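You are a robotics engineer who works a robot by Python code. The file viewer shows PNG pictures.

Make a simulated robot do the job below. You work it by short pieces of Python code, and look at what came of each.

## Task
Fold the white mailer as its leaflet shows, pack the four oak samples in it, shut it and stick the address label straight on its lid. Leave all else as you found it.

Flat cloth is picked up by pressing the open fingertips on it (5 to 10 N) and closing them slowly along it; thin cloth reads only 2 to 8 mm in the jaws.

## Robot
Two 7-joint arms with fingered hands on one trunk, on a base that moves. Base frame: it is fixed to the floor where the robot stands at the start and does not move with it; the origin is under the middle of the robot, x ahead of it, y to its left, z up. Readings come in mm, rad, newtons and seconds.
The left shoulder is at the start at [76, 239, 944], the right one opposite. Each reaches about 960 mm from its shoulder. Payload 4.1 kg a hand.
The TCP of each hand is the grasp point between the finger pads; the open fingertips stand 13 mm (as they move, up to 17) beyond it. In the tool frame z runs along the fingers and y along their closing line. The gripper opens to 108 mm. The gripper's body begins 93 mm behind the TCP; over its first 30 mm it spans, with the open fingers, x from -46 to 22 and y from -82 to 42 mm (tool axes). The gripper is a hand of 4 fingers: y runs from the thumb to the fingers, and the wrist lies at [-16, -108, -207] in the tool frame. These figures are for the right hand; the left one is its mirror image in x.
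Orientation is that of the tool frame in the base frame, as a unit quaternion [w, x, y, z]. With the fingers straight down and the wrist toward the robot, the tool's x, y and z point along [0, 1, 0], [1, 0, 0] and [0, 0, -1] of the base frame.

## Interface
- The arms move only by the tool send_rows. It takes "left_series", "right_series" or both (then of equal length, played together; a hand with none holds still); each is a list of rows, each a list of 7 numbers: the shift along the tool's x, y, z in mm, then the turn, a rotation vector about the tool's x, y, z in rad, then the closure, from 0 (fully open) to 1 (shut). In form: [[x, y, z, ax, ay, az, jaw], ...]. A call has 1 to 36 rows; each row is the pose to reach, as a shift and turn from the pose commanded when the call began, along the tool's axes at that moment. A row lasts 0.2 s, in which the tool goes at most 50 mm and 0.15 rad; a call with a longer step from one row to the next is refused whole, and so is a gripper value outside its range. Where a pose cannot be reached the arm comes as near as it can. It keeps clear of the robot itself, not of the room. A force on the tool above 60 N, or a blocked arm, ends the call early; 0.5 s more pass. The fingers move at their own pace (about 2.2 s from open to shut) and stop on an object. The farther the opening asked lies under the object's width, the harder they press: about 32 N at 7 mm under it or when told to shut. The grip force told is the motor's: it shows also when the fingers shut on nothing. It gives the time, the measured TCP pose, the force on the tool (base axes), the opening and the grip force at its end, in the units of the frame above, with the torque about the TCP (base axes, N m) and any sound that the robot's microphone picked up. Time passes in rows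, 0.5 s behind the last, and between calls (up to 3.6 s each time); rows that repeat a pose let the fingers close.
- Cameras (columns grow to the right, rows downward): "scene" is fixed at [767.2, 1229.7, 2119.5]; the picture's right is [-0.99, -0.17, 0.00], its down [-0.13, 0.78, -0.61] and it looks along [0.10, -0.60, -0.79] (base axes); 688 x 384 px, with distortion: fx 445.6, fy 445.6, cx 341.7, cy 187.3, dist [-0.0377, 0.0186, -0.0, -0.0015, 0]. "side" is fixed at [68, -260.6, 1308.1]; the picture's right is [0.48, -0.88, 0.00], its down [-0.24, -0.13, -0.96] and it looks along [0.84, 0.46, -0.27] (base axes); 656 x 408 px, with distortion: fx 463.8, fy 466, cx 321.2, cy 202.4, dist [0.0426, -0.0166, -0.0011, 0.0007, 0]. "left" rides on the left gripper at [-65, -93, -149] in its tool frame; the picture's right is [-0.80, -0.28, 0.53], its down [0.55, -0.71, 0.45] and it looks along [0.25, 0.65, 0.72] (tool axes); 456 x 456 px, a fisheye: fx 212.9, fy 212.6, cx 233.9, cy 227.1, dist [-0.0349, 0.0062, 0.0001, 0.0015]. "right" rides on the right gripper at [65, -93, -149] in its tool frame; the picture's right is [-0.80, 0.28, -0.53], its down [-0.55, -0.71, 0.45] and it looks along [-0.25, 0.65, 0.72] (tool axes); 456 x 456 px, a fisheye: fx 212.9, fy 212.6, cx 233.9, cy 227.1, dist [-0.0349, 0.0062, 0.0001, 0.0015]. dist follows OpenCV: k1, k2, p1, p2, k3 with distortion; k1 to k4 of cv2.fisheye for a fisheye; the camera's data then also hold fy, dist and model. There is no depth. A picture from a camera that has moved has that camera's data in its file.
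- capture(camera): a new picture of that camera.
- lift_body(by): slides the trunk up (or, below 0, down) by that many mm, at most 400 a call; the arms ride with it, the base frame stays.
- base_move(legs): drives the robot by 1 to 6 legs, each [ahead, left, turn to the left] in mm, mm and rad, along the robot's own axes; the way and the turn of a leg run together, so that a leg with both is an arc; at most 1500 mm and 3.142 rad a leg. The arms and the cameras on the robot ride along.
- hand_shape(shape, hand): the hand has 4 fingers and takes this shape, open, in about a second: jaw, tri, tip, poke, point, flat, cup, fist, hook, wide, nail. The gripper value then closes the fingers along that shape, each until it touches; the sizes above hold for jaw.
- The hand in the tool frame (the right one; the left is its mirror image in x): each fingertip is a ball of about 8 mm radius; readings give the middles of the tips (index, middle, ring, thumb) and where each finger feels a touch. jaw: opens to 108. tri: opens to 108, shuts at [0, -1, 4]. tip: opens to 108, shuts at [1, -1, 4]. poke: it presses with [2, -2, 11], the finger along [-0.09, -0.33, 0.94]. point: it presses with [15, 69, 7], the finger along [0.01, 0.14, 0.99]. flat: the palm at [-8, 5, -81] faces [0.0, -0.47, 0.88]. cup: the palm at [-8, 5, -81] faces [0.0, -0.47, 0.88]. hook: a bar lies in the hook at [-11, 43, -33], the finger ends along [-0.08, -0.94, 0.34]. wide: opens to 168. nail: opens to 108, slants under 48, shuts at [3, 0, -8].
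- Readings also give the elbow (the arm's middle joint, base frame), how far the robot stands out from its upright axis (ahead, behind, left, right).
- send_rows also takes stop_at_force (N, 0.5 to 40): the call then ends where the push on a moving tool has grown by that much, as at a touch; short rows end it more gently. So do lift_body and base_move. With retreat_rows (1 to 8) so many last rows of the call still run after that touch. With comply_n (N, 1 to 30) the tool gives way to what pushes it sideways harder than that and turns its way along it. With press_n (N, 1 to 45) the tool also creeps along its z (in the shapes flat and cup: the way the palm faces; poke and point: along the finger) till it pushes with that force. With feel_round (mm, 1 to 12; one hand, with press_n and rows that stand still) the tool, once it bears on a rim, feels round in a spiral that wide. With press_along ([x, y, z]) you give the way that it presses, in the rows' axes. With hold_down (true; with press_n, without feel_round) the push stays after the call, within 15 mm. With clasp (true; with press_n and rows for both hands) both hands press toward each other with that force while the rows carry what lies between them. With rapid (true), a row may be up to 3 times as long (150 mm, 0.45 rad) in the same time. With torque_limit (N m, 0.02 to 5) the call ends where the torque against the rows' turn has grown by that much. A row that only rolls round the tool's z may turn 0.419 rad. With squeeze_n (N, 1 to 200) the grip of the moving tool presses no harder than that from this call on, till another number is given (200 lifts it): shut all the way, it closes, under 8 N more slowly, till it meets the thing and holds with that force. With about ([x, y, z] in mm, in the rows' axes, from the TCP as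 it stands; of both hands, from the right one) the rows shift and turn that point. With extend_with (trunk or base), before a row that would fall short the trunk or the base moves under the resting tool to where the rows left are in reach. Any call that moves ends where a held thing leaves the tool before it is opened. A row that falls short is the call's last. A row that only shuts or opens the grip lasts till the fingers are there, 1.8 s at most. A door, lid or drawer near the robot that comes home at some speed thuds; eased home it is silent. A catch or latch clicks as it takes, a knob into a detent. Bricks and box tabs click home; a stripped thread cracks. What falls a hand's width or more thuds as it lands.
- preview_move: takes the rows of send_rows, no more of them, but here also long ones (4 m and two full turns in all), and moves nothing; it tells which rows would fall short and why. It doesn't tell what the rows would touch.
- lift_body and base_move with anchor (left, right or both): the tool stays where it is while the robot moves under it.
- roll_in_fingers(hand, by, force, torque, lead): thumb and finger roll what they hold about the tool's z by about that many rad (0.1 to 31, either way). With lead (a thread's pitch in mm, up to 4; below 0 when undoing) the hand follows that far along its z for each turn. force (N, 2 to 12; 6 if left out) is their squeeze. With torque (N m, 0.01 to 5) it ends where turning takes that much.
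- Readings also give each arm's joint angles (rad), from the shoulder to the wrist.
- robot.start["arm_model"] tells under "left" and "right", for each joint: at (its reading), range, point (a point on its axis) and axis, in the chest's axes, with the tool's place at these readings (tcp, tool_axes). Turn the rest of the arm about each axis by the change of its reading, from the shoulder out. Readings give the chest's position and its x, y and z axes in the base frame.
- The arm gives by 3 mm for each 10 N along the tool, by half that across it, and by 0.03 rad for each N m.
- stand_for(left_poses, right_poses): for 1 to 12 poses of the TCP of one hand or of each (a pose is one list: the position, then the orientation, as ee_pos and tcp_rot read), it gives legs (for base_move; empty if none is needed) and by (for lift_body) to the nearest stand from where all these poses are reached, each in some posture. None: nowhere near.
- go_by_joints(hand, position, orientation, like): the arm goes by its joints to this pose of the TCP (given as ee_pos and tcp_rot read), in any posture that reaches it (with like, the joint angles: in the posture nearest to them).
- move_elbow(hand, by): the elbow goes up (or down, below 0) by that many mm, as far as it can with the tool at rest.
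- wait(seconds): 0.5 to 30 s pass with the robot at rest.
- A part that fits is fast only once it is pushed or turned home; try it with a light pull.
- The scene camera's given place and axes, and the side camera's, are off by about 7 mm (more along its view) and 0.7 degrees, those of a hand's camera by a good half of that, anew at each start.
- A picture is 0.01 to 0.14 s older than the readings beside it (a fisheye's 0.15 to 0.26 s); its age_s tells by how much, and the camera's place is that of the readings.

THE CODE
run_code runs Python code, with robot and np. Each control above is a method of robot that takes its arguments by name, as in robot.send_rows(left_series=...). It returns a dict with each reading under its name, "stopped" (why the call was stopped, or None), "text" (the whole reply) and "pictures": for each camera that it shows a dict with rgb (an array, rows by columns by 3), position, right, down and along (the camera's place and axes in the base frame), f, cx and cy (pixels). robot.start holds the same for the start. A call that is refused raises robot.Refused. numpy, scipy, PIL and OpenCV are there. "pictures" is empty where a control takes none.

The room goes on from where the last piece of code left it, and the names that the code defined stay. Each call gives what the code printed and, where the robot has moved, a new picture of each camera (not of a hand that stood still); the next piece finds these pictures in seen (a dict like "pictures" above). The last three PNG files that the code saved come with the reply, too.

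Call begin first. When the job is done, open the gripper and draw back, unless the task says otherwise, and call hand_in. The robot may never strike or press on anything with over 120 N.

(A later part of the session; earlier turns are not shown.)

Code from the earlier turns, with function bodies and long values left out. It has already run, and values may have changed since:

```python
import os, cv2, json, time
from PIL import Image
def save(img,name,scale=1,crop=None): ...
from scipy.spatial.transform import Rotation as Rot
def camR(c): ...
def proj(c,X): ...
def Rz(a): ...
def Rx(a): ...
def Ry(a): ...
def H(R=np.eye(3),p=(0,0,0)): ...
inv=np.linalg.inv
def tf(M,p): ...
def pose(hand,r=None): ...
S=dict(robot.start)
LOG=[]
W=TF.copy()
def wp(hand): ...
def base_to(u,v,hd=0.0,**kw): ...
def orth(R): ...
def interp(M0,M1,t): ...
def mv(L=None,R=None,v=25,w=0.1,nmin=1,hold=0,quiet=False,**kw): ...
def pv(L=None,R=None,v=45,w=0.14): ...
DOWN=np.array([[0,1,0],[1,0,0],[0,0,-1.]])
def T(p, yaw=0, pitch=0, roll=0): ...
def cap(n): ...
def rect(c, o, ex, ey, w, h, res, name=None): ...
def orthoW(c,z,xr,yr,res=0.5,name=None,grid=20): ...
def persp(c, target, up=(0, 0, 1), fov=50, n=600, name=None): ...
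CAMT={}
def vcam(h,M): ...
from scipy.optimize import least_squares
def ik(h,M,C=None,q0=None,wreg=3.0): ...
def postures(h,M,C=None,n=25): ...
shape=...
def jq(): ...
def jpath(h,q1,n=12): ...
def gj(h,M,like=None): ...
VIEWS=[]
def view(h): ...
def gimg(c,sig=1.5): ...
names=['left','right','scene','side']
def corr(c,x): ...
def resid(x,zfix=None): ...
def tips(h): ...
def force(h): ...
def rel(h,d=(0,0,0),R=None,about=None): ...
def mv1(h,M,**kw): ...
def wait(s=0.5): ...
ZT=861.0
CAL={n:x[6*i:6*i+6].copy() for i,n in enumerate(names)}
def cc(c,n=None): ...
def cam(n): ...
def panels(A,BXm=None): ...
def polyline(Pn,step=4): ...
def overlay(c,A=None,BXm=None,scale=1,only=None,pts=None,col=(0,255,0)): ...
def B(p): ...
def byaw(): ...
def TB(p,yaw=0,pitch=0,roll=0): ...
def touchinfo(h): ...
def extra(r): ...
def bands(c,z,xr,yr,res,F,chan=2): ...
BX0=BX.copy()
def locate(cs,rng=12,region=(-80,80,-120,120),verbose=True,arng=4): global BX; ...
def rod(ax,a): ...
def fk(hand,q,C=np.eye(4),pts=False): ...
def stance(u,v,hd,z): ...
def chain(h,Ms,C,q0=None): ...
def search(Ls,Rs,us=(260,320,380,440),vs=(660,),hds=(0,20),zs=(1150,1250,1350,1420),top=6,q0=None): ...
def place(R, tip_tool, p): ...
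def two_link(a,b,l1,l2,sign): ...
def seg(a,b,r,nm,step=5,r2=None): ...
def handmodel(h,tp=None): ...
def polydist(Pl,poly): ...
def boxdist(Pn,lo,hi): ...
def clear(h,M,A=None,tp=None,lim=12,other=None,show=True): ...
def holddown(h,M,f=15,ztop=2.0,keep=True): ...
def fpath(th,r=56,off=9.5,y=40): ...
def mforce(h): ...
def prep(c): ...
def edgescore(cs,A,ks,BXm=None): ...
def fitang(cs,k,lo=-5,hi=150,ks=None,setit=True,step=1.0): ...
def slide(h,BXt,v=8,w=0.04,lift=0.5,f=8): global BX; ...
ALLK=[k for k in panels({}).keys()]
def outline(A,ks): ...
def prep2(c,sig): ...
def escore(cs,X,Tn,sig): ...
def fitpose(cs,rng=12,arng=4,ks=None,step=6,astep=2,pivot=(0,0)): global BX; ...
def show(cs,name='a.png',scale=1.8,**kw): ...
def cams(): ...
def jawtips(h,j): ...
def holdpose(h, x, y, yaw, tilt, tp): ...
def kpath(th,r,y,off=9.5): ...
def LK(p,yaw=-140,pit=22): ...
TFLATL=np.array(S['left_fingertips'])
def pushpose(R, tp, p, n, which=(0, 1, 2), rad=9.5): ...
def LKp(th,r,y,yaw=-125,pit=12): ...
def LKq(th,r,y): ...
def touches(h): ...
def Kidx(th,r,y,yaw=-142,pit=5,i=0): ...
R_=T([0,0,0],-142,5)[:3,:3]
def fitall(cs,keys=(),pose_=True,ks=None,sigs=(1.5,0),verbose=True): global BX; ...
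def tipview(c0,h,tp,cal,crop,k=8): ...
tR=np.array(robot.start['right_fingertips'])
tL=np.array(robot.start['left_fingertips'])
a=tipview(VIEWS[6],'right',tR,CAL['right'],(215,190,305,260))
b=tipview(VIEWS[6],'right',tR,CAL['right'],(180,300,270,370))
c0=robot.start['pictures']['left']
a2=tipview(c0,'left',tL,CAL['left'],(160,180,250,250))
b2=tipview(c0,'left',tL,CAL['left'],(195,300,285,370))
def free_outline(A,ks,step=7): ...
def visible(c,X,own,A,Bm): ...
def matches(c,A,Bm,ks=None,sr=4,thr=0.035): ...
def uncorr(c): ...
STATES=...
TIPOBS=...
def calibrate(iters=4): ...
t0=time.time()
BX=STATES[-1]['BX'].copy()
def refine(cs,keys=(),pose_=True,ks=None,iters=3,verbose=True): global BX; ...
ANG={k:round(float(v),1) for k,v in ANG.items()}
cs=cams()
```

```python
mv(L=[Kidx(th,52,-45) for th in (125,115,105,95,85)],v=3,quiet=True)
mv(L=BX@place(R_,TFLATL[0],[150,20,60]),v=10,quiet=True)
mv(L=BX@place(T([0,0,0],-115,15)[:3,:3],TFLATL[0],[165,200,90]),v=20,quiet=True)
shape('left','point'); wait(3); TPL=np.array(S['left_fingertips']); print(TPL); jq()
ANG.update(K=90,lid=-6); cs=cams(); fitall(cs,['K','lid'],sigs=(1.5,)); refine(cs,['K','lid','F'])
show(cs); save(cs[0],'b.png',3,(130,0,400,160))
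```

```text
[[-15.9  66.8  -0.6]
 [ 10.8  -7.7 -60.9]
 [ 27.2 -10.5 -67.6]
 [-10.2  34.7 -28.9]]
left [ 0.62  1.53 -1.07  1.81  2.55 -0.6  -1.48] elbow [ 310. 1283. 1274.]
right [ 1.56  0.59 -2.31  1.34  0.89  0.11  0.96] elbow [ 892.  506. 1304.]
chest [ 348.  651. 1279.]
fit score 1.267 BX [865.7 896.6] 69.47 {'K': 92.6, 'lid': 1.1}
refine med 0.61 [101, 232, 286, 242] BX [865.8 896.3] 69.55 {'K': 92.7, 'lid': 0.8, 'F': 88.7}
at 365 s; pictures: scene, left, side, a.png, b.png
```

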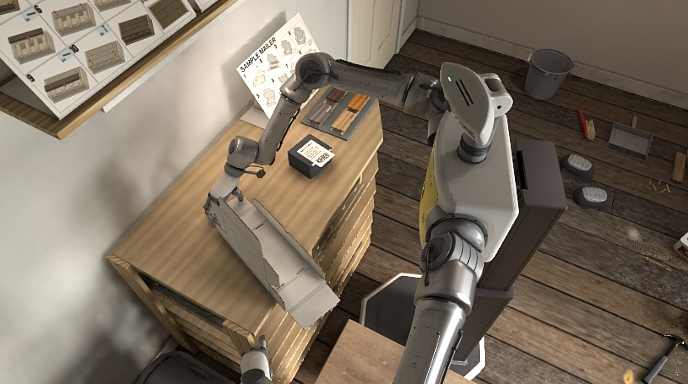

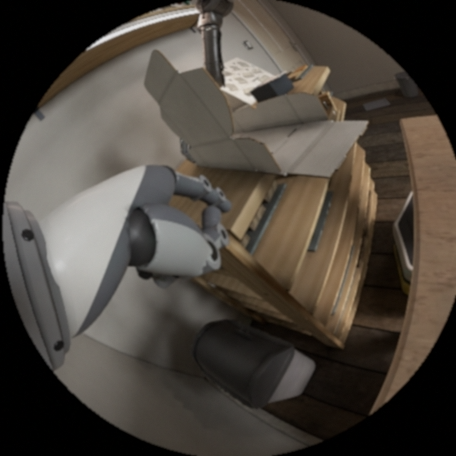

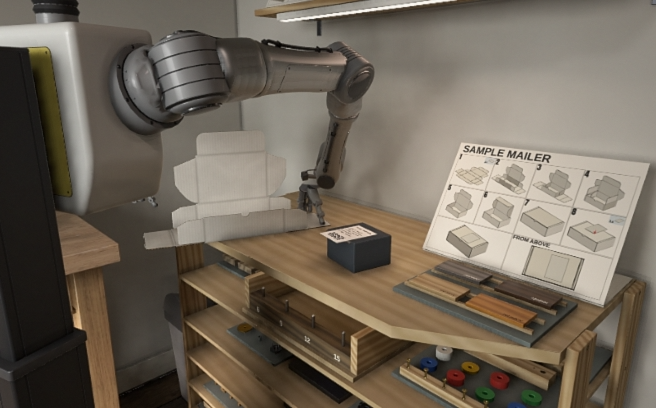

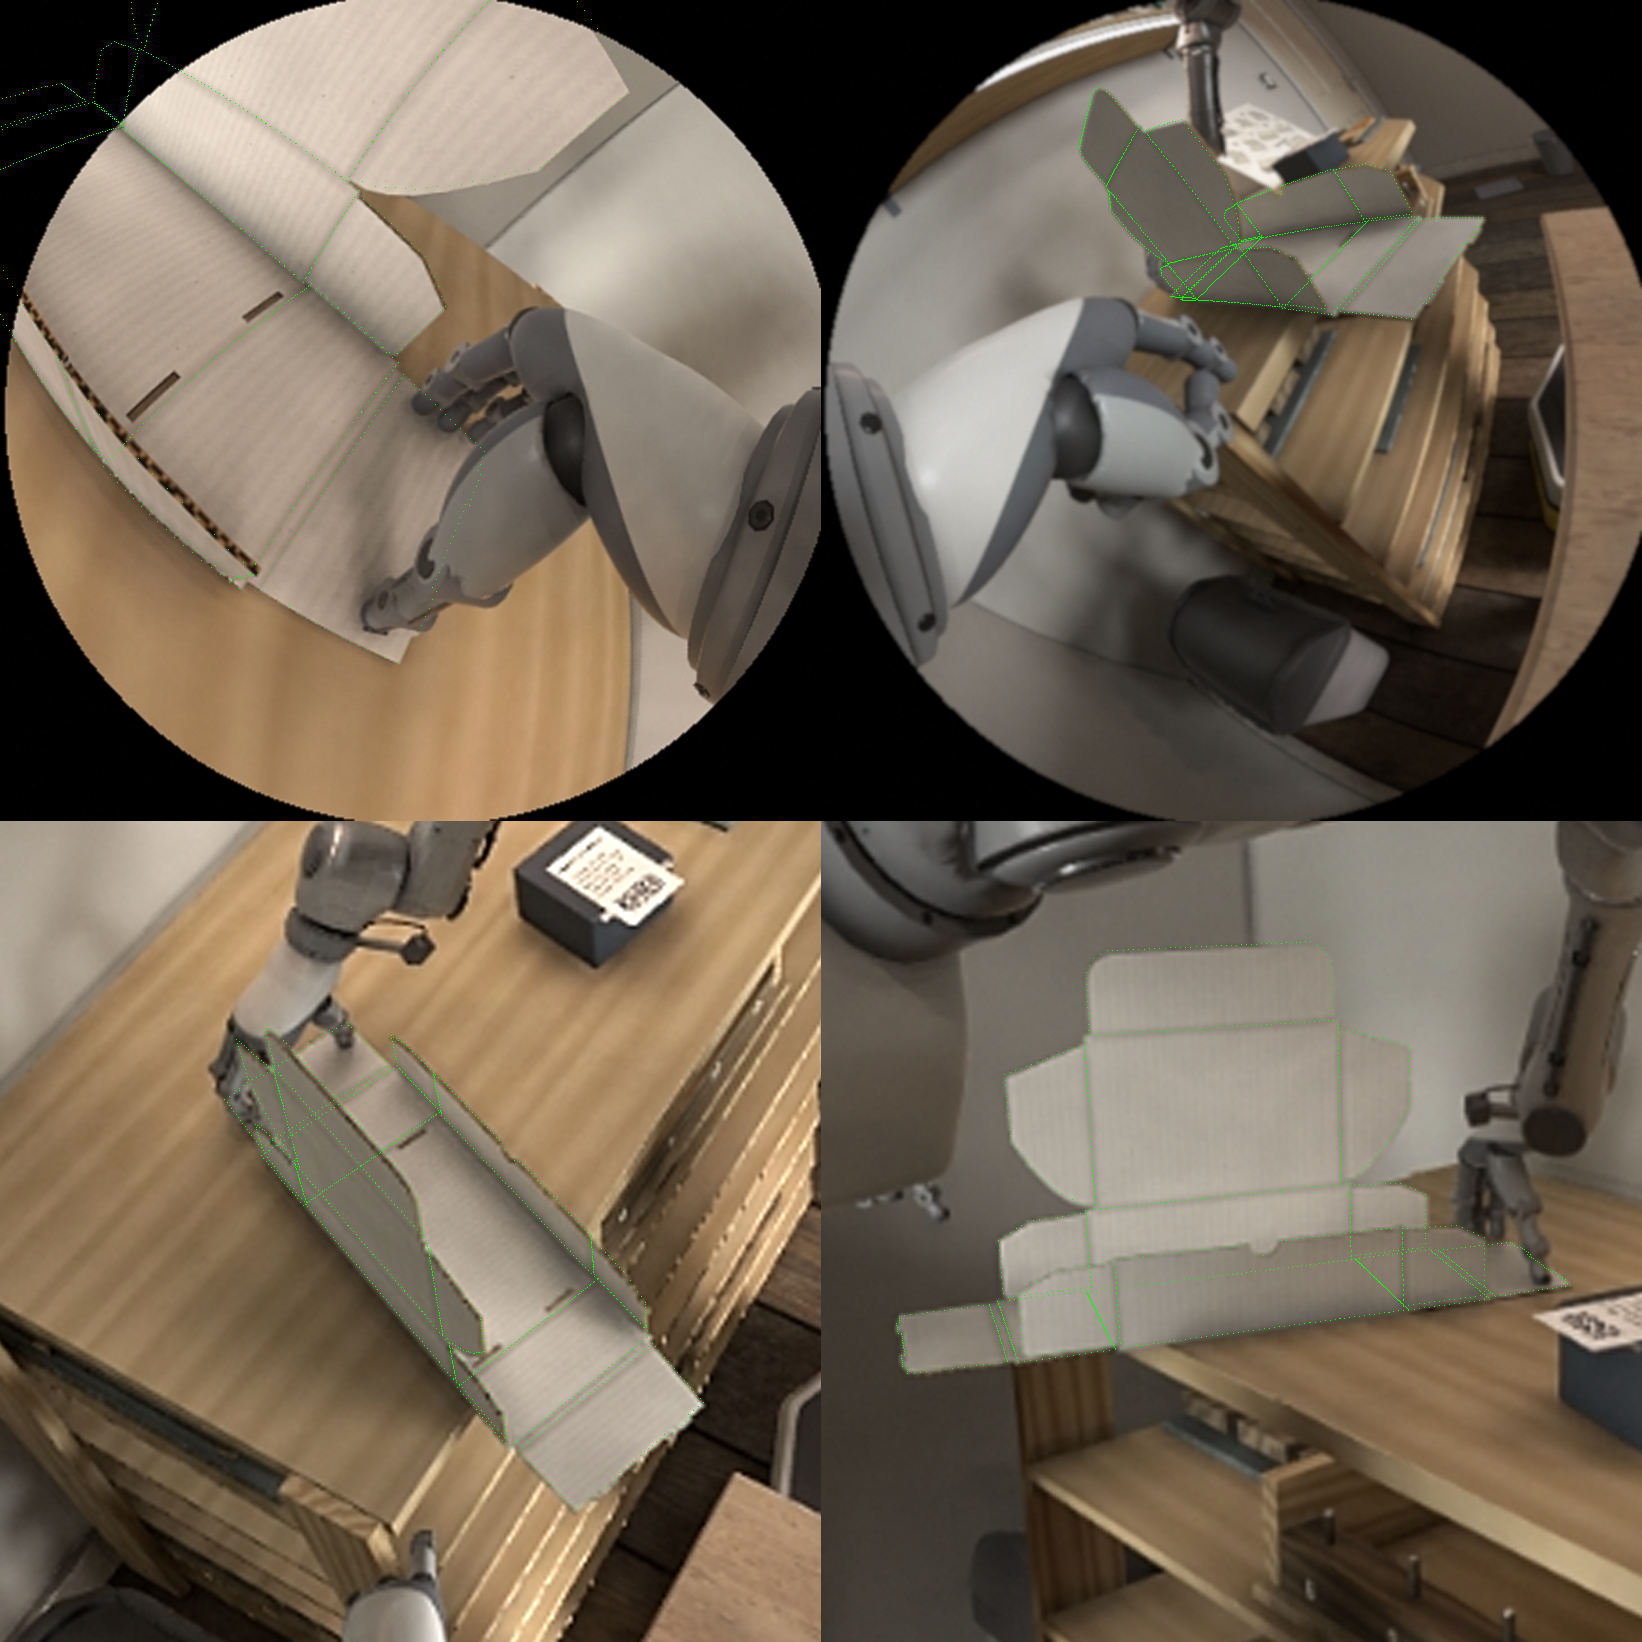

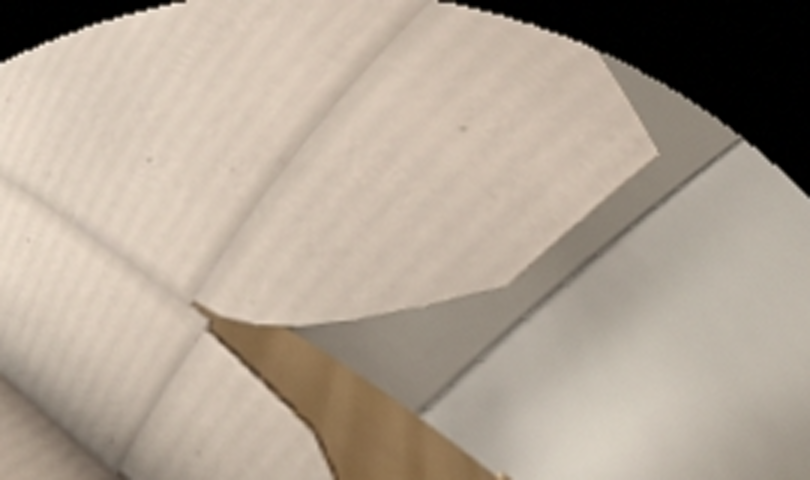

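```python
def earpt(nm,phi,r=52,z=40,off=8):
    sx=1 if nm[1]=='K' else -1; sy=1 if nm[2]=='L' else -1; t=np.radians(phi)
    return np.array([(73.5 if sx>0 else -74)-sx*(r*np.sin(t)-off*np.cos(t)),sy*(112+r*np.cos(t)+off*np.sin(t)),z])
def earpose(nm,phi,yaw,pit,tp,roll=0,**kw): return BX@place(T([0,0,0],yaw,pit,roll)[:3,:3],tp[0],earpt(nm,phi,**kw))
def minclear(h,M,A,tp,skip=(),other=None):
    o=clear(h,M,A,tp,lim=40,show=False,other=other); o={k:v for k,v in o.items() if k not in skip}
    if not o: return 40,''
    k=min(o,key=o.get); return o[k],k
for nm,yaws in(('eKL',(-120,-105,-90,-75)),('eFL',(-110,-90,-70))):
  for phi in(0,45,90,128):
    out=[]
    for yw in yaws:
      for pit in(-20,0,20):
        M=earpose(nm,phi,yw,pit,TPL); A={**ANG,nm:phi}
        if nm=='eFL': A['eKL']=90
        o=clear('left',M,A,TPL,lim=40,show=False); pen=o.get('idx-'+nm,9)
        c_,k=minclear('left',M,A,TPL,skip=('idx-'+nm,)); q,e,m,ps=ik('left',M)
        if pen>-2.5: out.append((c_,yw,pit,k,round(m-e/30,2)))
    out.sort(reverse=True); print(nm,phi,out[:6])
```

```text
eKL 0 [(29.1, -120, 20, 'thumb-eKL', np.float64(0.52)), (26.4, -120, 0, 'thumb-eKL', np.float64(0.35)), (23.8, -105, 20, 'thumb-eKL', np.float64(0.32)), (21.6, -105, 0, 'thumb-eKL', np.float64(0.24)), (18.6, -90, 20, 'thumb-eKL', np.float64(0.22)), (17.1, -90, 0, 'thumb-eKL', np.float64(-0.77))]
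eKL 45 [(29.9, -90, 20, 'idx-oL', np.float64(0.15)), (29.9, -105, 20, 'idx-oL', np.float64(0.26)), (29.9, -120, 20, 'idx-oL', np.float64(0.41)), (28.0, -75, 20, 'thumb-eKL', np.float64(0.05)), (20.8, -75, 0, 'mid-wL', np.float64(-3.32)), (14.5, -90, 0, 'mid-wL', np.float64(-1.12))]
eKL 90 [(29.8, -75, 20, 'palm-wL', np.float64(0.02)), (17.8, -90, 20, 'palm-wL', np.float64(0.16)), (9.9, -105, 20, 'palm-wL', np.float64(0.27)), (2.0, -120, 20, 'mid-wL', np.float64(0.39)), (-2.2, -75, 0, 'palm-wL', np.float64(-3.96)), (-12.4, -105, 0, 'palm-wL', np.float64(-0.09))]
eKL 128 [(2.8, -75, 20, 'palm-wL', np.float64(-0.31)), (-8.5, -90, 20, 'palm-wL', np.float64(0.18)), (-10.2, -90, 0, 'palm-wL', np.float64(-1.39)), (-11.2, -75, 0, 'palm-wL', np.float64(-4.26)), (-13.0, -105, 20, 'palm-wL', np.float64(0.33)), (-15.0, -120, 20, 'palm-wL', np.float64(0.45))]
eFL 0 [(17.6, -70, 20, 'thumb-eFL', np.float64(-2.83))]
eFL 45 [(29.9, -70, 20, 'idx-oL', np.float64(-1.9)), (27.0, -70, 0, 'thumb-eFL', np.float64(-7.27)), (25.9, -90, 20, 'thumb-eFL', np.float64(-0.33)), (21.6, -90, 0, 'thumb-eFL', np.float64(-2.01)), (19.9, -110, 20, 'thumb-eFL', np.float64(0.14)), (16.2, -110, 0, 'thumb-eFL', np.float64(-0.03))]
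eFL 90 [(16.4, -70, 20, 'idx-eKL', np.float64(-0.77)), (16.4, -70, 0, 'idx-eKL', np.float64(-5.04)), (16.4, -90, 20, 'idx-eKL', np.float64(0.08)), (15.8, -90, 0, 'idx-eKL', np.float64(-1.88)), (11.3, -110, 20, 'palm-wL', np.float64(0.22)), (3.7, -110, 0, 'palm-wL', np.float64(0.14))]
eFL 128 [(25.7, -70, 20, 'thumb-eFL', np.float64(-1.38)), (21.8, -70, 0, 'thumb-eFL', np.float64(-5.73)), (20.4, -90, -20, 'ring-eKL', np.float64(0.14)), (18.3, -90, 20, 'mid-eKL', np.float64(0.1)), (18.1, -90, 0, 'ring-eKL', np.float64(-2.13)), (17.4, -70, -20, 'thumb-eFL', np.float64(-3.95))]
at 365 s; pictures: none, as the robot has not moved
```

```python
mv(L=T([800,1300,1080],yaw=-60),v=30,quiet=True)
mv(R=rel('right',(0,0,100)),v=15,quiet=True)
mv(R=(TB([-78,-35,115],0,0),0.6),v=25); jq()
Mg=TB([-75.5,-35,46],0,0); clear('right',Mg,lim=15)
BXt=H(Rz(np.radians(8)),[865,945,ZT]); G=inv(BX)@Mg
r=pv(R=[Mg]+[interp(BX,BXt,t)@G for t in (0.33,0.66,1,1.2)])
mv(R=Mg,v=10,stop_at_force=4)
mv(R=(None,1.0),nmin=5,hold=3,squeeze_n=22); print(S['right_fingertips'])
```

```text
R p [869.9 813.5 974.7] y [ 0.35  0.94 -0.  ] z [ 0.   -0.01 -1.  ] F [-0.3  0.1  0.5] w 45.2 g 0.1 jaw
  off target right 3.2 0.007
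left [ 1.2   1.33 -1.1   1.29  2.24 -1.35 -1.24] elbow [ 439. 1271. 1316.]
right [ 1.56  0.89 -1.94  2.18  0.54 -0.64  1.34] elbow [ 892.  405. 1337.]
chest [ 351.  654. 1276.]
r {}
every row is in reach
right fingertips at the last pose, as now bent (base frame): [[1065.0, 632.0, 904.0], [1058.0, 615.0, 904.0], [1053.0, 599.0, 908.0], [1005.0, 644.0, 906.0]]
R p [872.5 811.7 907.6] y [ 0.35  0.94 -0.  ] z [-0.  0. -1.] F [-0.4 -0.3 -0.9] w 44.0 g 0.1 jaw
R p [872.7 811.8 907.8] y [0.35 0.94 0.  ] z [-0.  0. -1.] F [-1.2 -0.5  0.8] w 3.3 g 22.1 jaw
   left_mean force : [0.05, -0.05, -0.05]
   right_mean force : [0.02, 0.21, 0.0]
   right_touch : [[9.3, 0.3, 3.1], [-10.0, 0.0, 4.5], [-26.8, -0.6, -0.1], [2.0, -2.5, 1.8]]
[[8.3, 5.7, 2.3], [-10.7, 5.4, 3.6], [-27.6, 3.7, -0.3], [0.5, -9.0, 2.4]]
at 378 s; pictures: scene, right, left, side
```

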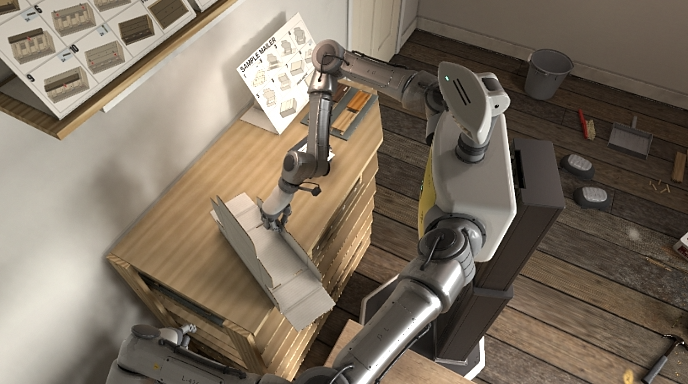

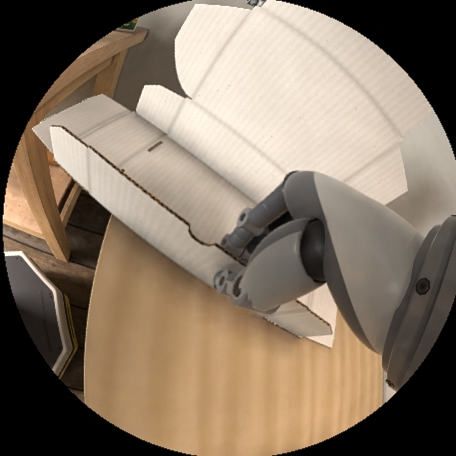

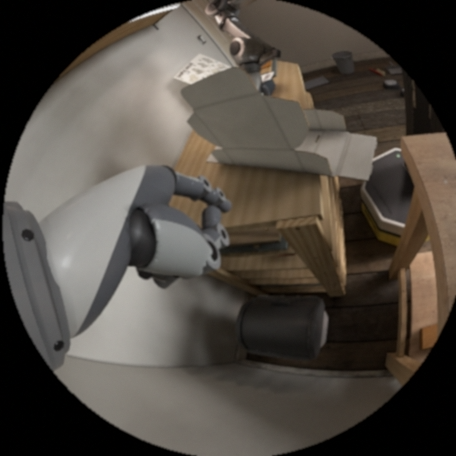

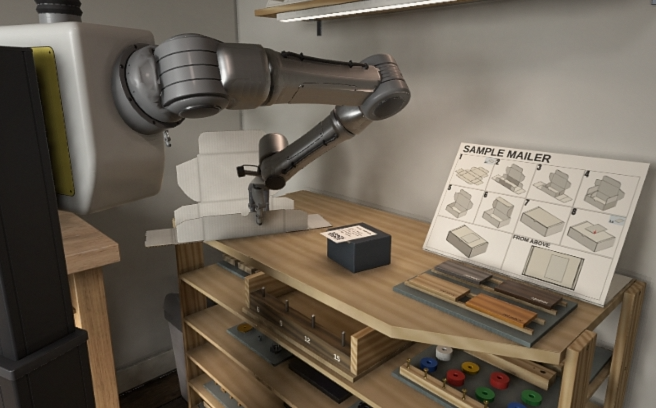

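```python
slide('right',H(Rz(np.radians(35)),[900,915,ZT]),lift=1.5)
cs=cams(); fitpose(cs,rng=6,arng=12,pivot=(-75,-35)); refine(cs,['K','lid','F'])
slide('right',BXt,lift=0)
cs=cams(); fitpose(cs,rng=6,arng=10,pivot=(-75,-35)); refine(cs,['K','lid','F']); show(cs); jq()
```

```text
R p [858.8 840.9 909.2] y [ 0.82  0.57 -0.  ] z [-0.  0. -1.] F [-0.7  0.8  0.1] w 2.9 g 21.7 jaw
   right_touch : [[7.8, 0.8, 2.4], [-9.2, -0.3, 4.6], [-26.6, -1.0, -0.1], [1.1, -2.6, 2.5]]
BX [900.854 914.368] 35.06115681503624
fitpose [-0.4 -0.6 -3.3] score 1.758 -> BX [904.9 911.1] 31.73
refine med 0.62 [197, 255, 267, 238] BX [903.5 914. ] 31.64 {'K': 89.7, 'lid': -0.3, 'F': 88.3}
R p [793.6 898.1 909.1] y [ 0.98  0.2  -0.  ] z [-0.  0. -1.] F [-0.1  1.1  0.5] w 3.4 g 22.4 jaw
   right_touch : [[6.4, 0.7, 2.1], [-8.9, -0.7, 4.6], [-27.0, -3.1, 0.1], [0.8, -3.1, 1.5]]
BX [863.9   947.102] 7.909837065357285
fitpose [ 0.6 -0.9 -3.2] score 1.89 -> BX [867.1 942.3] 4.68
refine med 0.52 [207, 243, 268, 261] BX [866.4 941.6] 4.68 {'K': 89.5, 'lid': -0.5, 'F': 87.0}
left [ 1.19  1.33 -1.1   1.29  2.24 -1.35 -1.23] elbow [ 441. 1274. 1316.]
right [ 1.29  0.34 -1.69  2.04  0.61 -1.7   2.22] elbow [ 864.  571. 1184.]
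chest [ 353.  653. 1277.]
at 387 s; pictures: scene, right, side, a.png
```

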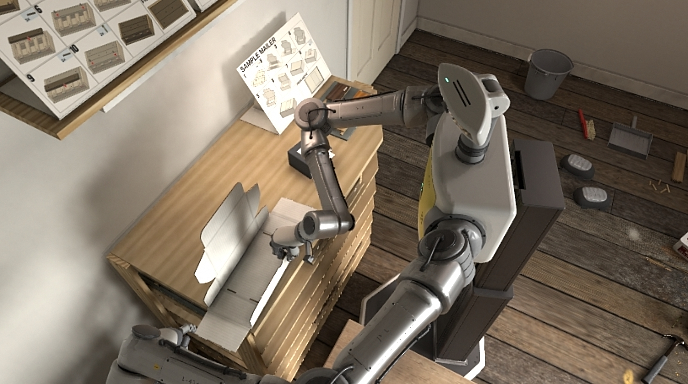

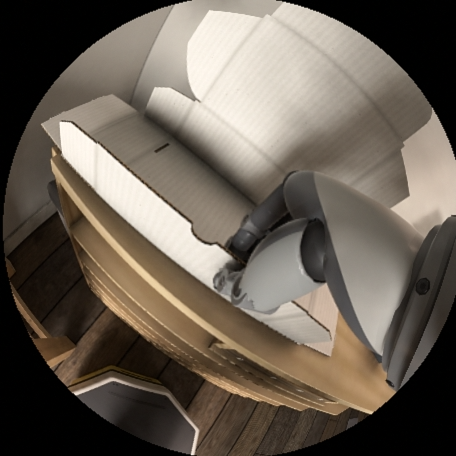

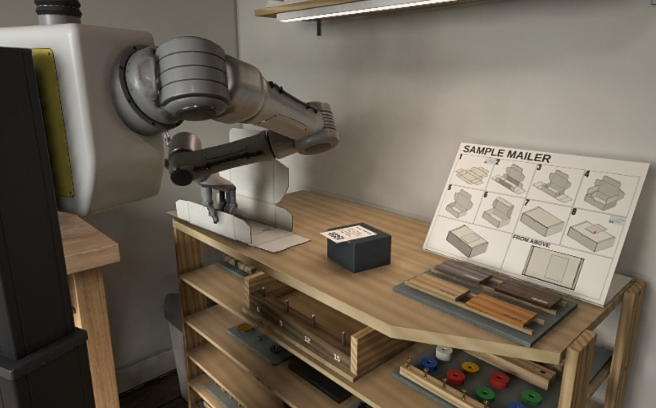

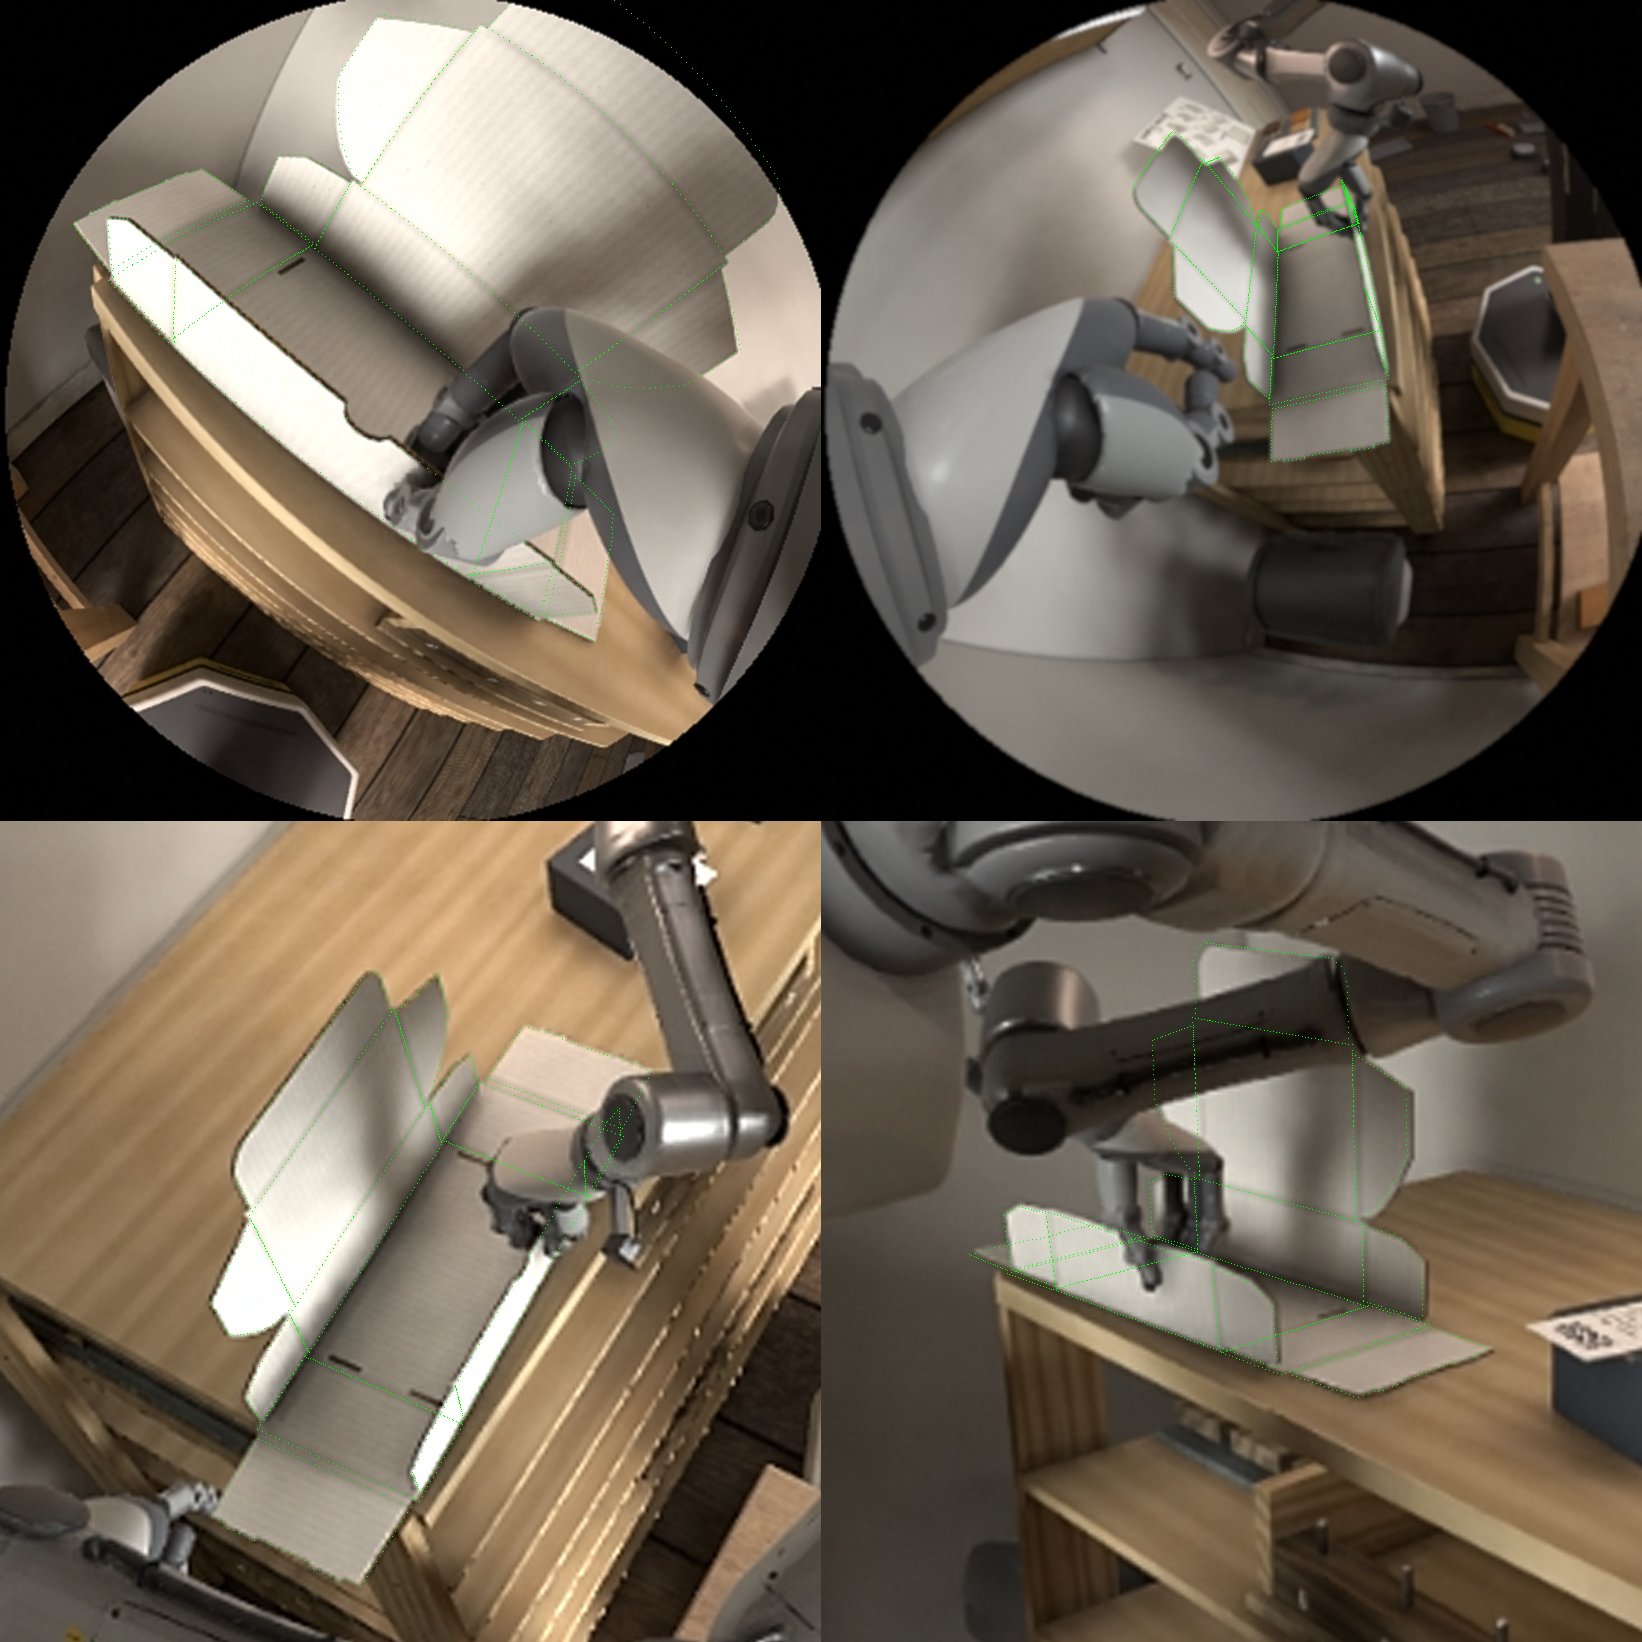

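```python
mv(R=(None,0.5),nmin=3,hold=1,quiet=True)
mv(R=rel('right',(0,0,65)),v=15,quiet=True)
cs=cams(); refine(cs,['K','lid','F'])
mv(R=(TB([-8,-45,115],72,0),0.35),v=25,quiet=True); wait(0.5)
tp=np.array(S['right_fingertips']); Mh=holdpose('right',-8,-45,72,-2,tp); clear('right',Mh,lim=25)
holddown('right',Mh,18); jq()
for nm,yaws in(('eKL',(-105,-90,-75,-60)),('eFL',(-90,-75,-60))):
  for phi in(0,45,90,128):
    out=[]
    for yw in yaws:
      for pit in(0,20,35):
        M=earpose(nm,phi,yw,pit,TPL); A={**ANG,nm:phi}
        if nm=='eFL': A['eKL']=90
        o=clear('left',M,A,TPL,lim=40,show=False); pen=o.get('idx-'+nm,9)
        c_,k=minclear('left',M,A,TPL,skip=('idx-'+nm,),other=wp('right')); q,e,m,ps=ik('left',M)
        if pen>-2.5: out.append((c_,yw,pit,k,round(float(m-e/30),2)))
    out.sort(reverse=True); print(nm,phi,out[:5])
```

```text
refine med 0.51 [229, 235, 285, 266] BX [867.4 940.6] 4.82 {'K': 90.1, 'lid': -0.0, 'F': 86.4}
r {'ring-base': 6.3, 'thumb-base': 0.4, 'idx-base': 1.3, 'mid-base': 2.2, 'thumb-oR': 21.3, 'ring-table': 8.4, 'thumb-table': 2.5, 'idx-table': 3.4, 'mid-table': 4.3}
R p [865.2 893.8 875.7] y [0.22 0.97 0.01] z [ 0.05  0.   -1.  ] F [ 1.2  0.2 17.8] w 70.3 g 0.0 jaw
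   left_mean force : [-0.28, 0.14, -0.08]
   right_mean force : [1.67, -0.23, 15.26]
   right_still pressing with : 18
   right_touch : [None, None, None, [-1.1, -49.6, 11.5]]
left [ 1.18  1.32 -1.1   1.29  2.24 -1.34 -1.24] elbow [ 443. 1272. 1324.]
right [ 1.24  0.61 -1.75  1.85  0.51 -0.67  1.04] elbow [ 886.  467. 1210.]
chest [ 350.  651. 1286.]
eKL 0 [(24.1, -105, 35, 'thumb-eKL', -3.6), (21.9, -105, 20, 'thumb-eKL', -2.64), (19.7, -105, 0, 'thumb-eKL', -1.12), (19.6, -90, 35, 'thumb-eKL', -2.53), (17.3, -90, 20, 'thumb-eKL', -1.69)]
eKL 45 [(29.9, -90, 20, 'idx-oL', -0.63), (29.9, -105, 20, 'idx-oL', -1.85), (28.0, -105, 35, 'thumb-iL', -2.79), (27.1, -75, 35, 'thumb-iL', -0.23), (27.1, -90, 35, 'thumb-iL', -1.81)]
eKL 90 [(29.9, -60, 20, 'idx-oL', 0.82), (29.9, -75, 20, 'idx-oL', 0.58), (27.1, -60, 35, 'thumb-iL', 0.67), (27.1, -75, 35, 'thumb-iL', 0.4), (27.1, -90, 35, 'thumb-iL', -0.82)]
eKL 128 [(28.0, -60, 20, 'palm-wL', 0.9), (27.1, -60, 35, 'thumb-oL', 0.73), (27.1, -75, 35, 'thumb-oL', 0.47), (13.5, -90, 35, 'palm-wL', -0.46), (10.3, -60, 0, 'palm-wL', 0.85)]
eFL 0 []
eFL 45 []
eFL 90 [(18.1, -60, 35, 'idx-eKL', 0.69), (18.1, -60, 20, 'idx-eKL', 0.86), (18.1, -60, 0, 'idx-eKL', 0.74), (18.1, -75, 35, 'idx-eKL', 0.46), (18.1, -75, 20, 'idx-eKL', 0.62)]
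eFL 128 [(26.2, -75, 20, 'idx-eKL', 0.68), (25.8, -75, 35, 'idx-eKL', 0.53), (25.4, -75, 0, 'thumb-eFL', 0.83), (21.9, -60, 35, 'thumb-eFL', 0.75), (21.3, -60, 20, 'thumb-eFL', 0.8)]
at 400 s; pictures: scene, right, side
```

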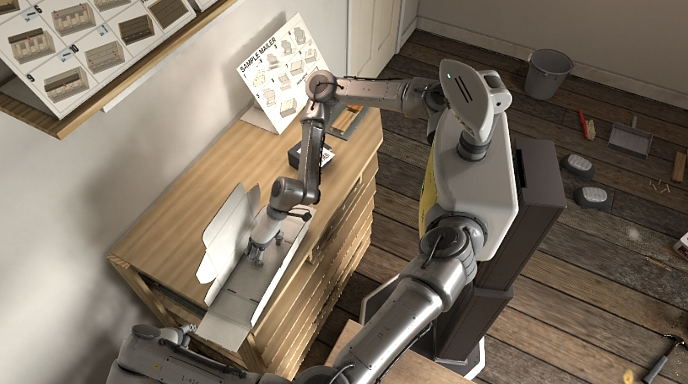

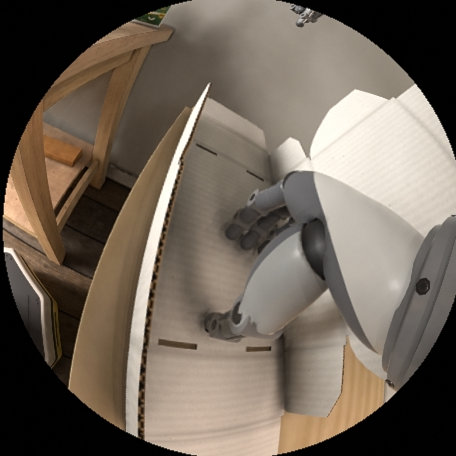

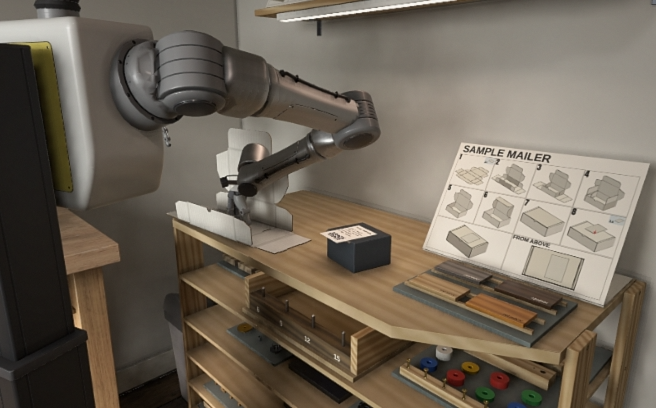

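```python
mv(R=rel('right',(0,0,40)),v=12,quiet=True)
TPR=TPL*[-1,1,1]
Ls=[earpose('eKL',-15,-90,15,TPL),earpose('eKL',128,-65,25,TPL),earpose('eFL',0,-50,15,TPL),earpose('eFL',128,-75,20,TPL),BX@place(T([0,0,0],-80,10)[:3,:3],TFLATL[1],[0,275,-30]),TB([-5,100,110],-88),TB([-5,110,30],-88)]
Rs=[Mh]
search(Ls,Rs,us=(380,450),vs=(660,),hds=(0,10,20),zs=(1150,1250,1350),top=5); print()
Rs=[earpose('eKR',-15,90,15,TPR),earpose('eKR',128,65,25,TPR),earpose('eFR',0,50,15,TPR),earpose('eFR',128,75,20,TPR)]
Ls=[TB([-8,45,15],-72)]
search(Ls,Rs,us=(380,450),vs=(660,),hds=(0,10,20),zs=(1150,1250,1350),top=5);
```

```text
(450, 660, 20, 1250, array([0.39, 0.37]), array([1012., 1062.]))
(380, 660, 0, 1250, array([0.37, 0.61]), array([1011., 1092.]))
(380, 660, 10, 1250, array([0.33, 0.63]), array([1012., 1083.]))
(450, 660, 10, 1250, array([0.32, 0.49]), array([1013., 1064.]))
(450, 660, 0, 1350, array([0.32, 0.53]), array([1079., 1092.]))

(450, 660, 0, 1350, array([0.33, 0.31]), array([1289., 1019.]))
(380, 660, 20, 1350, array([0.73, 0.28]), array([1183., 1073.]))
(380, 660, 10, 1350, array([0.59, 0.26]), array([1218., 1058.]))
(450, 660, 10, 1350, array([0.41, 0.22]), array([1237., 1029.]))
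(380, 660, 0, 1350, array([0.49, 0.18]), array([1266., 1053.]))
at 401 s; pictures: scene, right, side
```

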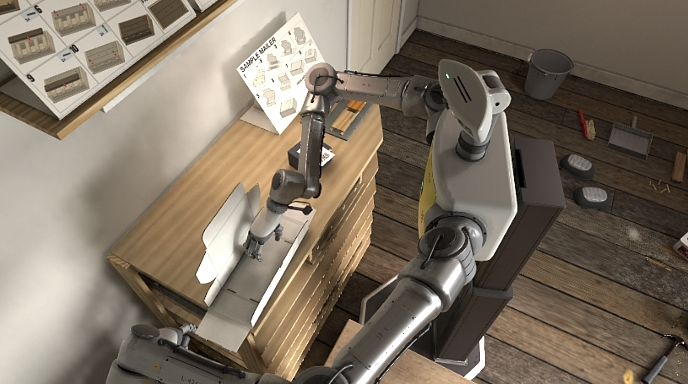

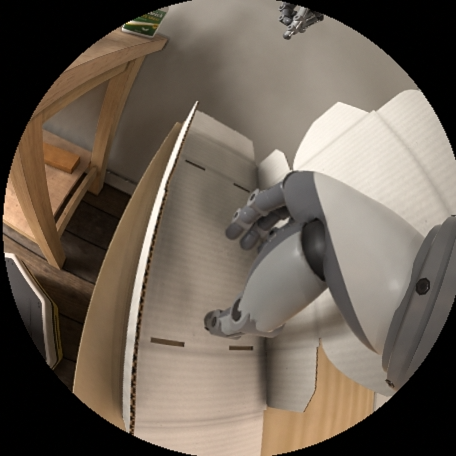

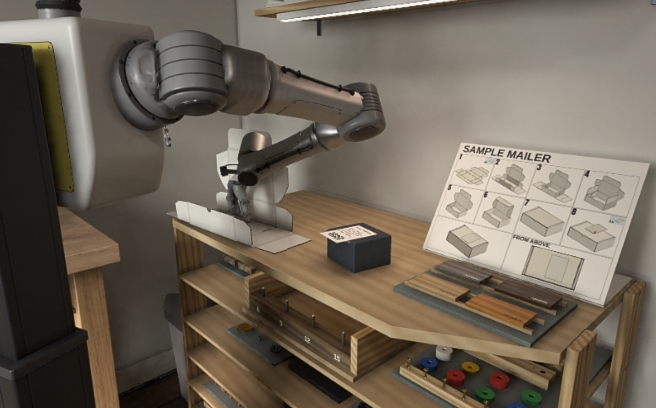

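```python
base_to(400,655,np.radians(4),anchor='both'); jq()
def holdpose(h,x,y,yaw,tilt,tp,bias=0.6):
    best=None
    for pit in np.arange(-14,14,0.25):
        R=Rz(np.radians(yaw))@Ry(-np.radians(pit))@Rx(np.radians(tilt))@DOWN; z=(tp@R.T)[:,2]; e=abs(z[:3].min()+bias-z[3])
        if best is None or e<best[0]: best=(e,R,z)
    return BX@H(best[1],[x,y,2+8.5-best[2].min()])
def level(h,f):
    for i in range(4):
        t=LOG[-1].get(h+'_touch') or [None]*4; fi=any(p is not None for p in t[:3]); th=t[3] is not None
        if fi==th: break
        M=wp(h); a=-1.0 if th else 1.0
        mv1(h,rel(h,R=Rot.from_rotvec(-M[:3,0]*np.radians(a)).as_matrix(),about=tips(h)[3 if th else 0]),nmin=2,hold=3,press_n=f,hold_down=True,quiet=True)
    print('level',touches(h),force(h).round(1))
cs=cams(); refine(cs,['K','lid','F'])
tp=np.array(S['right_fingertips']); Mh=holdpose('right',-8,-45,72,-2,tp)
holddown('right',Mh,18); level('right',18); jq()
EP=[(-18,-90,15),(0,-90,15),(25,-88,17),(50,-82,20),(75,-74,22),(100,-68,25),(120,-65,25)]
pre=BX@place(T([0,0,0],-90,15)[:3,:3],TPL[0],[100,215,110])
way=[pre]+[earpose('eKL',*e,TPL,r=50) for e in EP]
for M,e in zip(way[1:],EP): clear('left',M,{**ANG,'eKL':max(0,e[0])},TPL,lim=12,other=wp('right'))
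pv(L=way)
```

```text
base uv [400.7 659.5] 0.063 None
left [ 0.78  1.9  -1.08  1.58  2.57 -1.14 -1.45] elbow [ 465. 1267. 1406.]
right [ 1.36  0.32 -1.75  1.84  0.59 -0.7   0.99] elbow [ 879.  451. 1218.]
chest [ 404.  662. 1286.]
refine med 0.53 [177, 258, 278, 291] BX [866.5 941.7] 4.74 {'K': 89.8, 'lid': 0.4, 'F': 85.5}
R p [864.1 898.4 875.4] y [0.22 0.97 0.02] z [ 0.04  0.01 -1.  ] F [ 0.8 -1.1 18.9] w 70.5 g 0.1 jaw
   left_mean force : [-0.11, -0.02, 0.0]
   right_mean force : [0.46, -0.41, 15.91]
   right_still pressing with : 18
   right_touch : [[13.0, 45.0, 12.5], None, None, [-0.6, -48.7, 12.2]]
  off target right 2.9 0.009
level [array([-4.2,  3.9,  2.3]), None, None, array([-19.8, -89.4,   1.4])] [ 0.8 -1.1 18.9]
left [ 0.78  1.9  -1.08  1.58  2.57 -1.14 -1.45] elbow [ 468. 1268. 1404.]
right [ 1.32  0.28 -1.77  1.76  0.59 -0.67  0.96] elbow [ 874.  463. 1194.]
chest [ 402.  661. 1288.]
l {}
l {'idx-eKL': -1.1}
l {'idx-eKL': -1.1}
l {'idx-eKL': -1.1}
l {'idx-eKL': -1.0}
l {'idx-eKL': -1.0}
l {'idx-eKL': -0.9}
every row is in reach
left fingertips at the last pose, as now bent (base frame): [[1164.0, 713.0, 902.0], [1170.0, 810.0, 926.0], [1184.0, 819.0, 931.0], [1159.0, 755.0, 914.0]]
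at 410 s; pictures: scene, right, side
```

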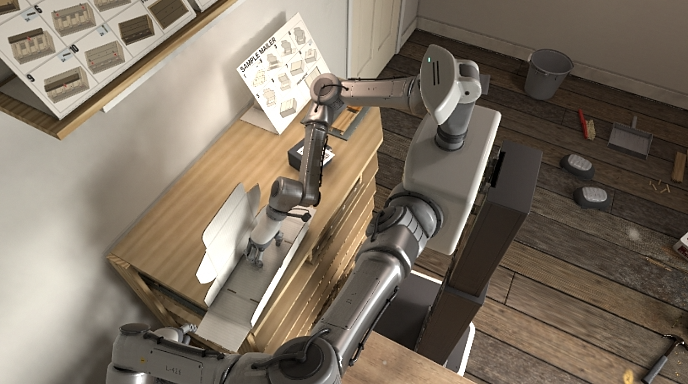

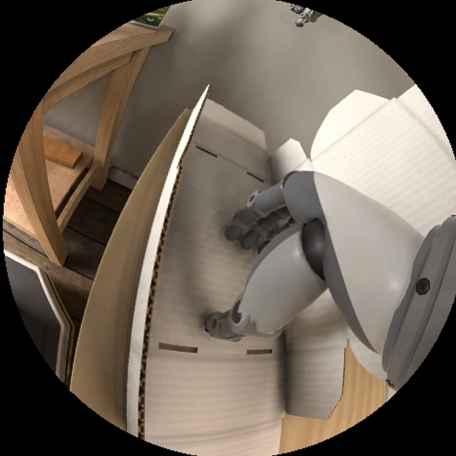

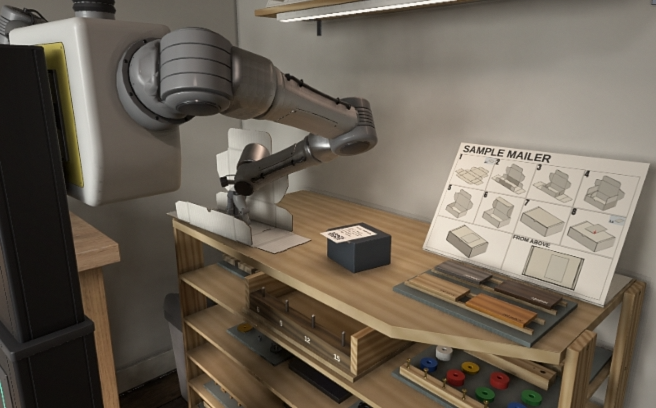

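```python
mv(L=pre,v=30,quiet=True); mv(L=way[1],v=12,stop_at_force=4)
mv(L=way[2:],v=5,w=0.05,stop_at_force=6); print(touches('left'))
cs=cams(); fitang(cs,'eKL',90,140); refine(cs,['K','lid','eKL']); c_a=cs[:2]; i1=[overlay(c,scale=1.8) for c in c_a]
mv(L=[earpose('eKL',p,-68,25,TPL,r=50) for p in(105,88,70)]+[BX@place(T([0,0,0],-68,25)[:3,:3],TPL[0],[10,185,70])],v=5,quiet=True); wait(1)
cs=cams(); fitang(cs,'eKL',55,110); refine(cs,['K','lid','eKL','F'])
Image.fromarray(np.vstack([np.hstack(i1),np.hstack([overlay(c,scale=1.8) for c in cs[:2]])])).save('a.png')
```

```text
L p [ 958.3 1171.6  883.3] y [ 0.08 -0.96  0.26] z [ 0.02 -0.26 -0.97] F [ 0.2  0.4 -0.2] w 103.7 g 0.1 point
   right_still pressing with : 18
   right_touch : [[12.4, 45.5, 12.8], None, None, [-0.8, -47.5, 12.4]]
L p [ 867.4 1098.9  872.6] y [ 0.45 -0.79  0.42] z [ 0.21 -0.37 -0.91] F [-0.8  0.8  0.8] w 103.7 g 0.0 point
   left_touch : [[-11.2, 74.4, 4.6], None, None, None]
   right_still pressing with : 18
   right_touch : [[14.1, 43.8, 12.6], None, None, [-0.7, -48.1, 12.7]]
[array([33. , 89. , 38.9]), None, None, None]
eKL [(126.0, 1.51), (139.0, 1.02), (102.0, 0.7), (90.0, 0.4)]
refine med 0.55 [177, 223, 287, 273] BX [865.2 938.3] 5.83 {'K': 90.6, 'lid': -1.7, 'eKL': 125.6}
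eKL [(82.0, 1.42), (55.0, 0.44)]
refine med 0.44 [166, 214, 285, 265] BX [865.2 939.9] 5.58 {'K': 91.1, 'lid': -5.0, 'eKL': 82.1, 'F': 85.7}
at 430 s; pictures: scene, left, side, a.png
```

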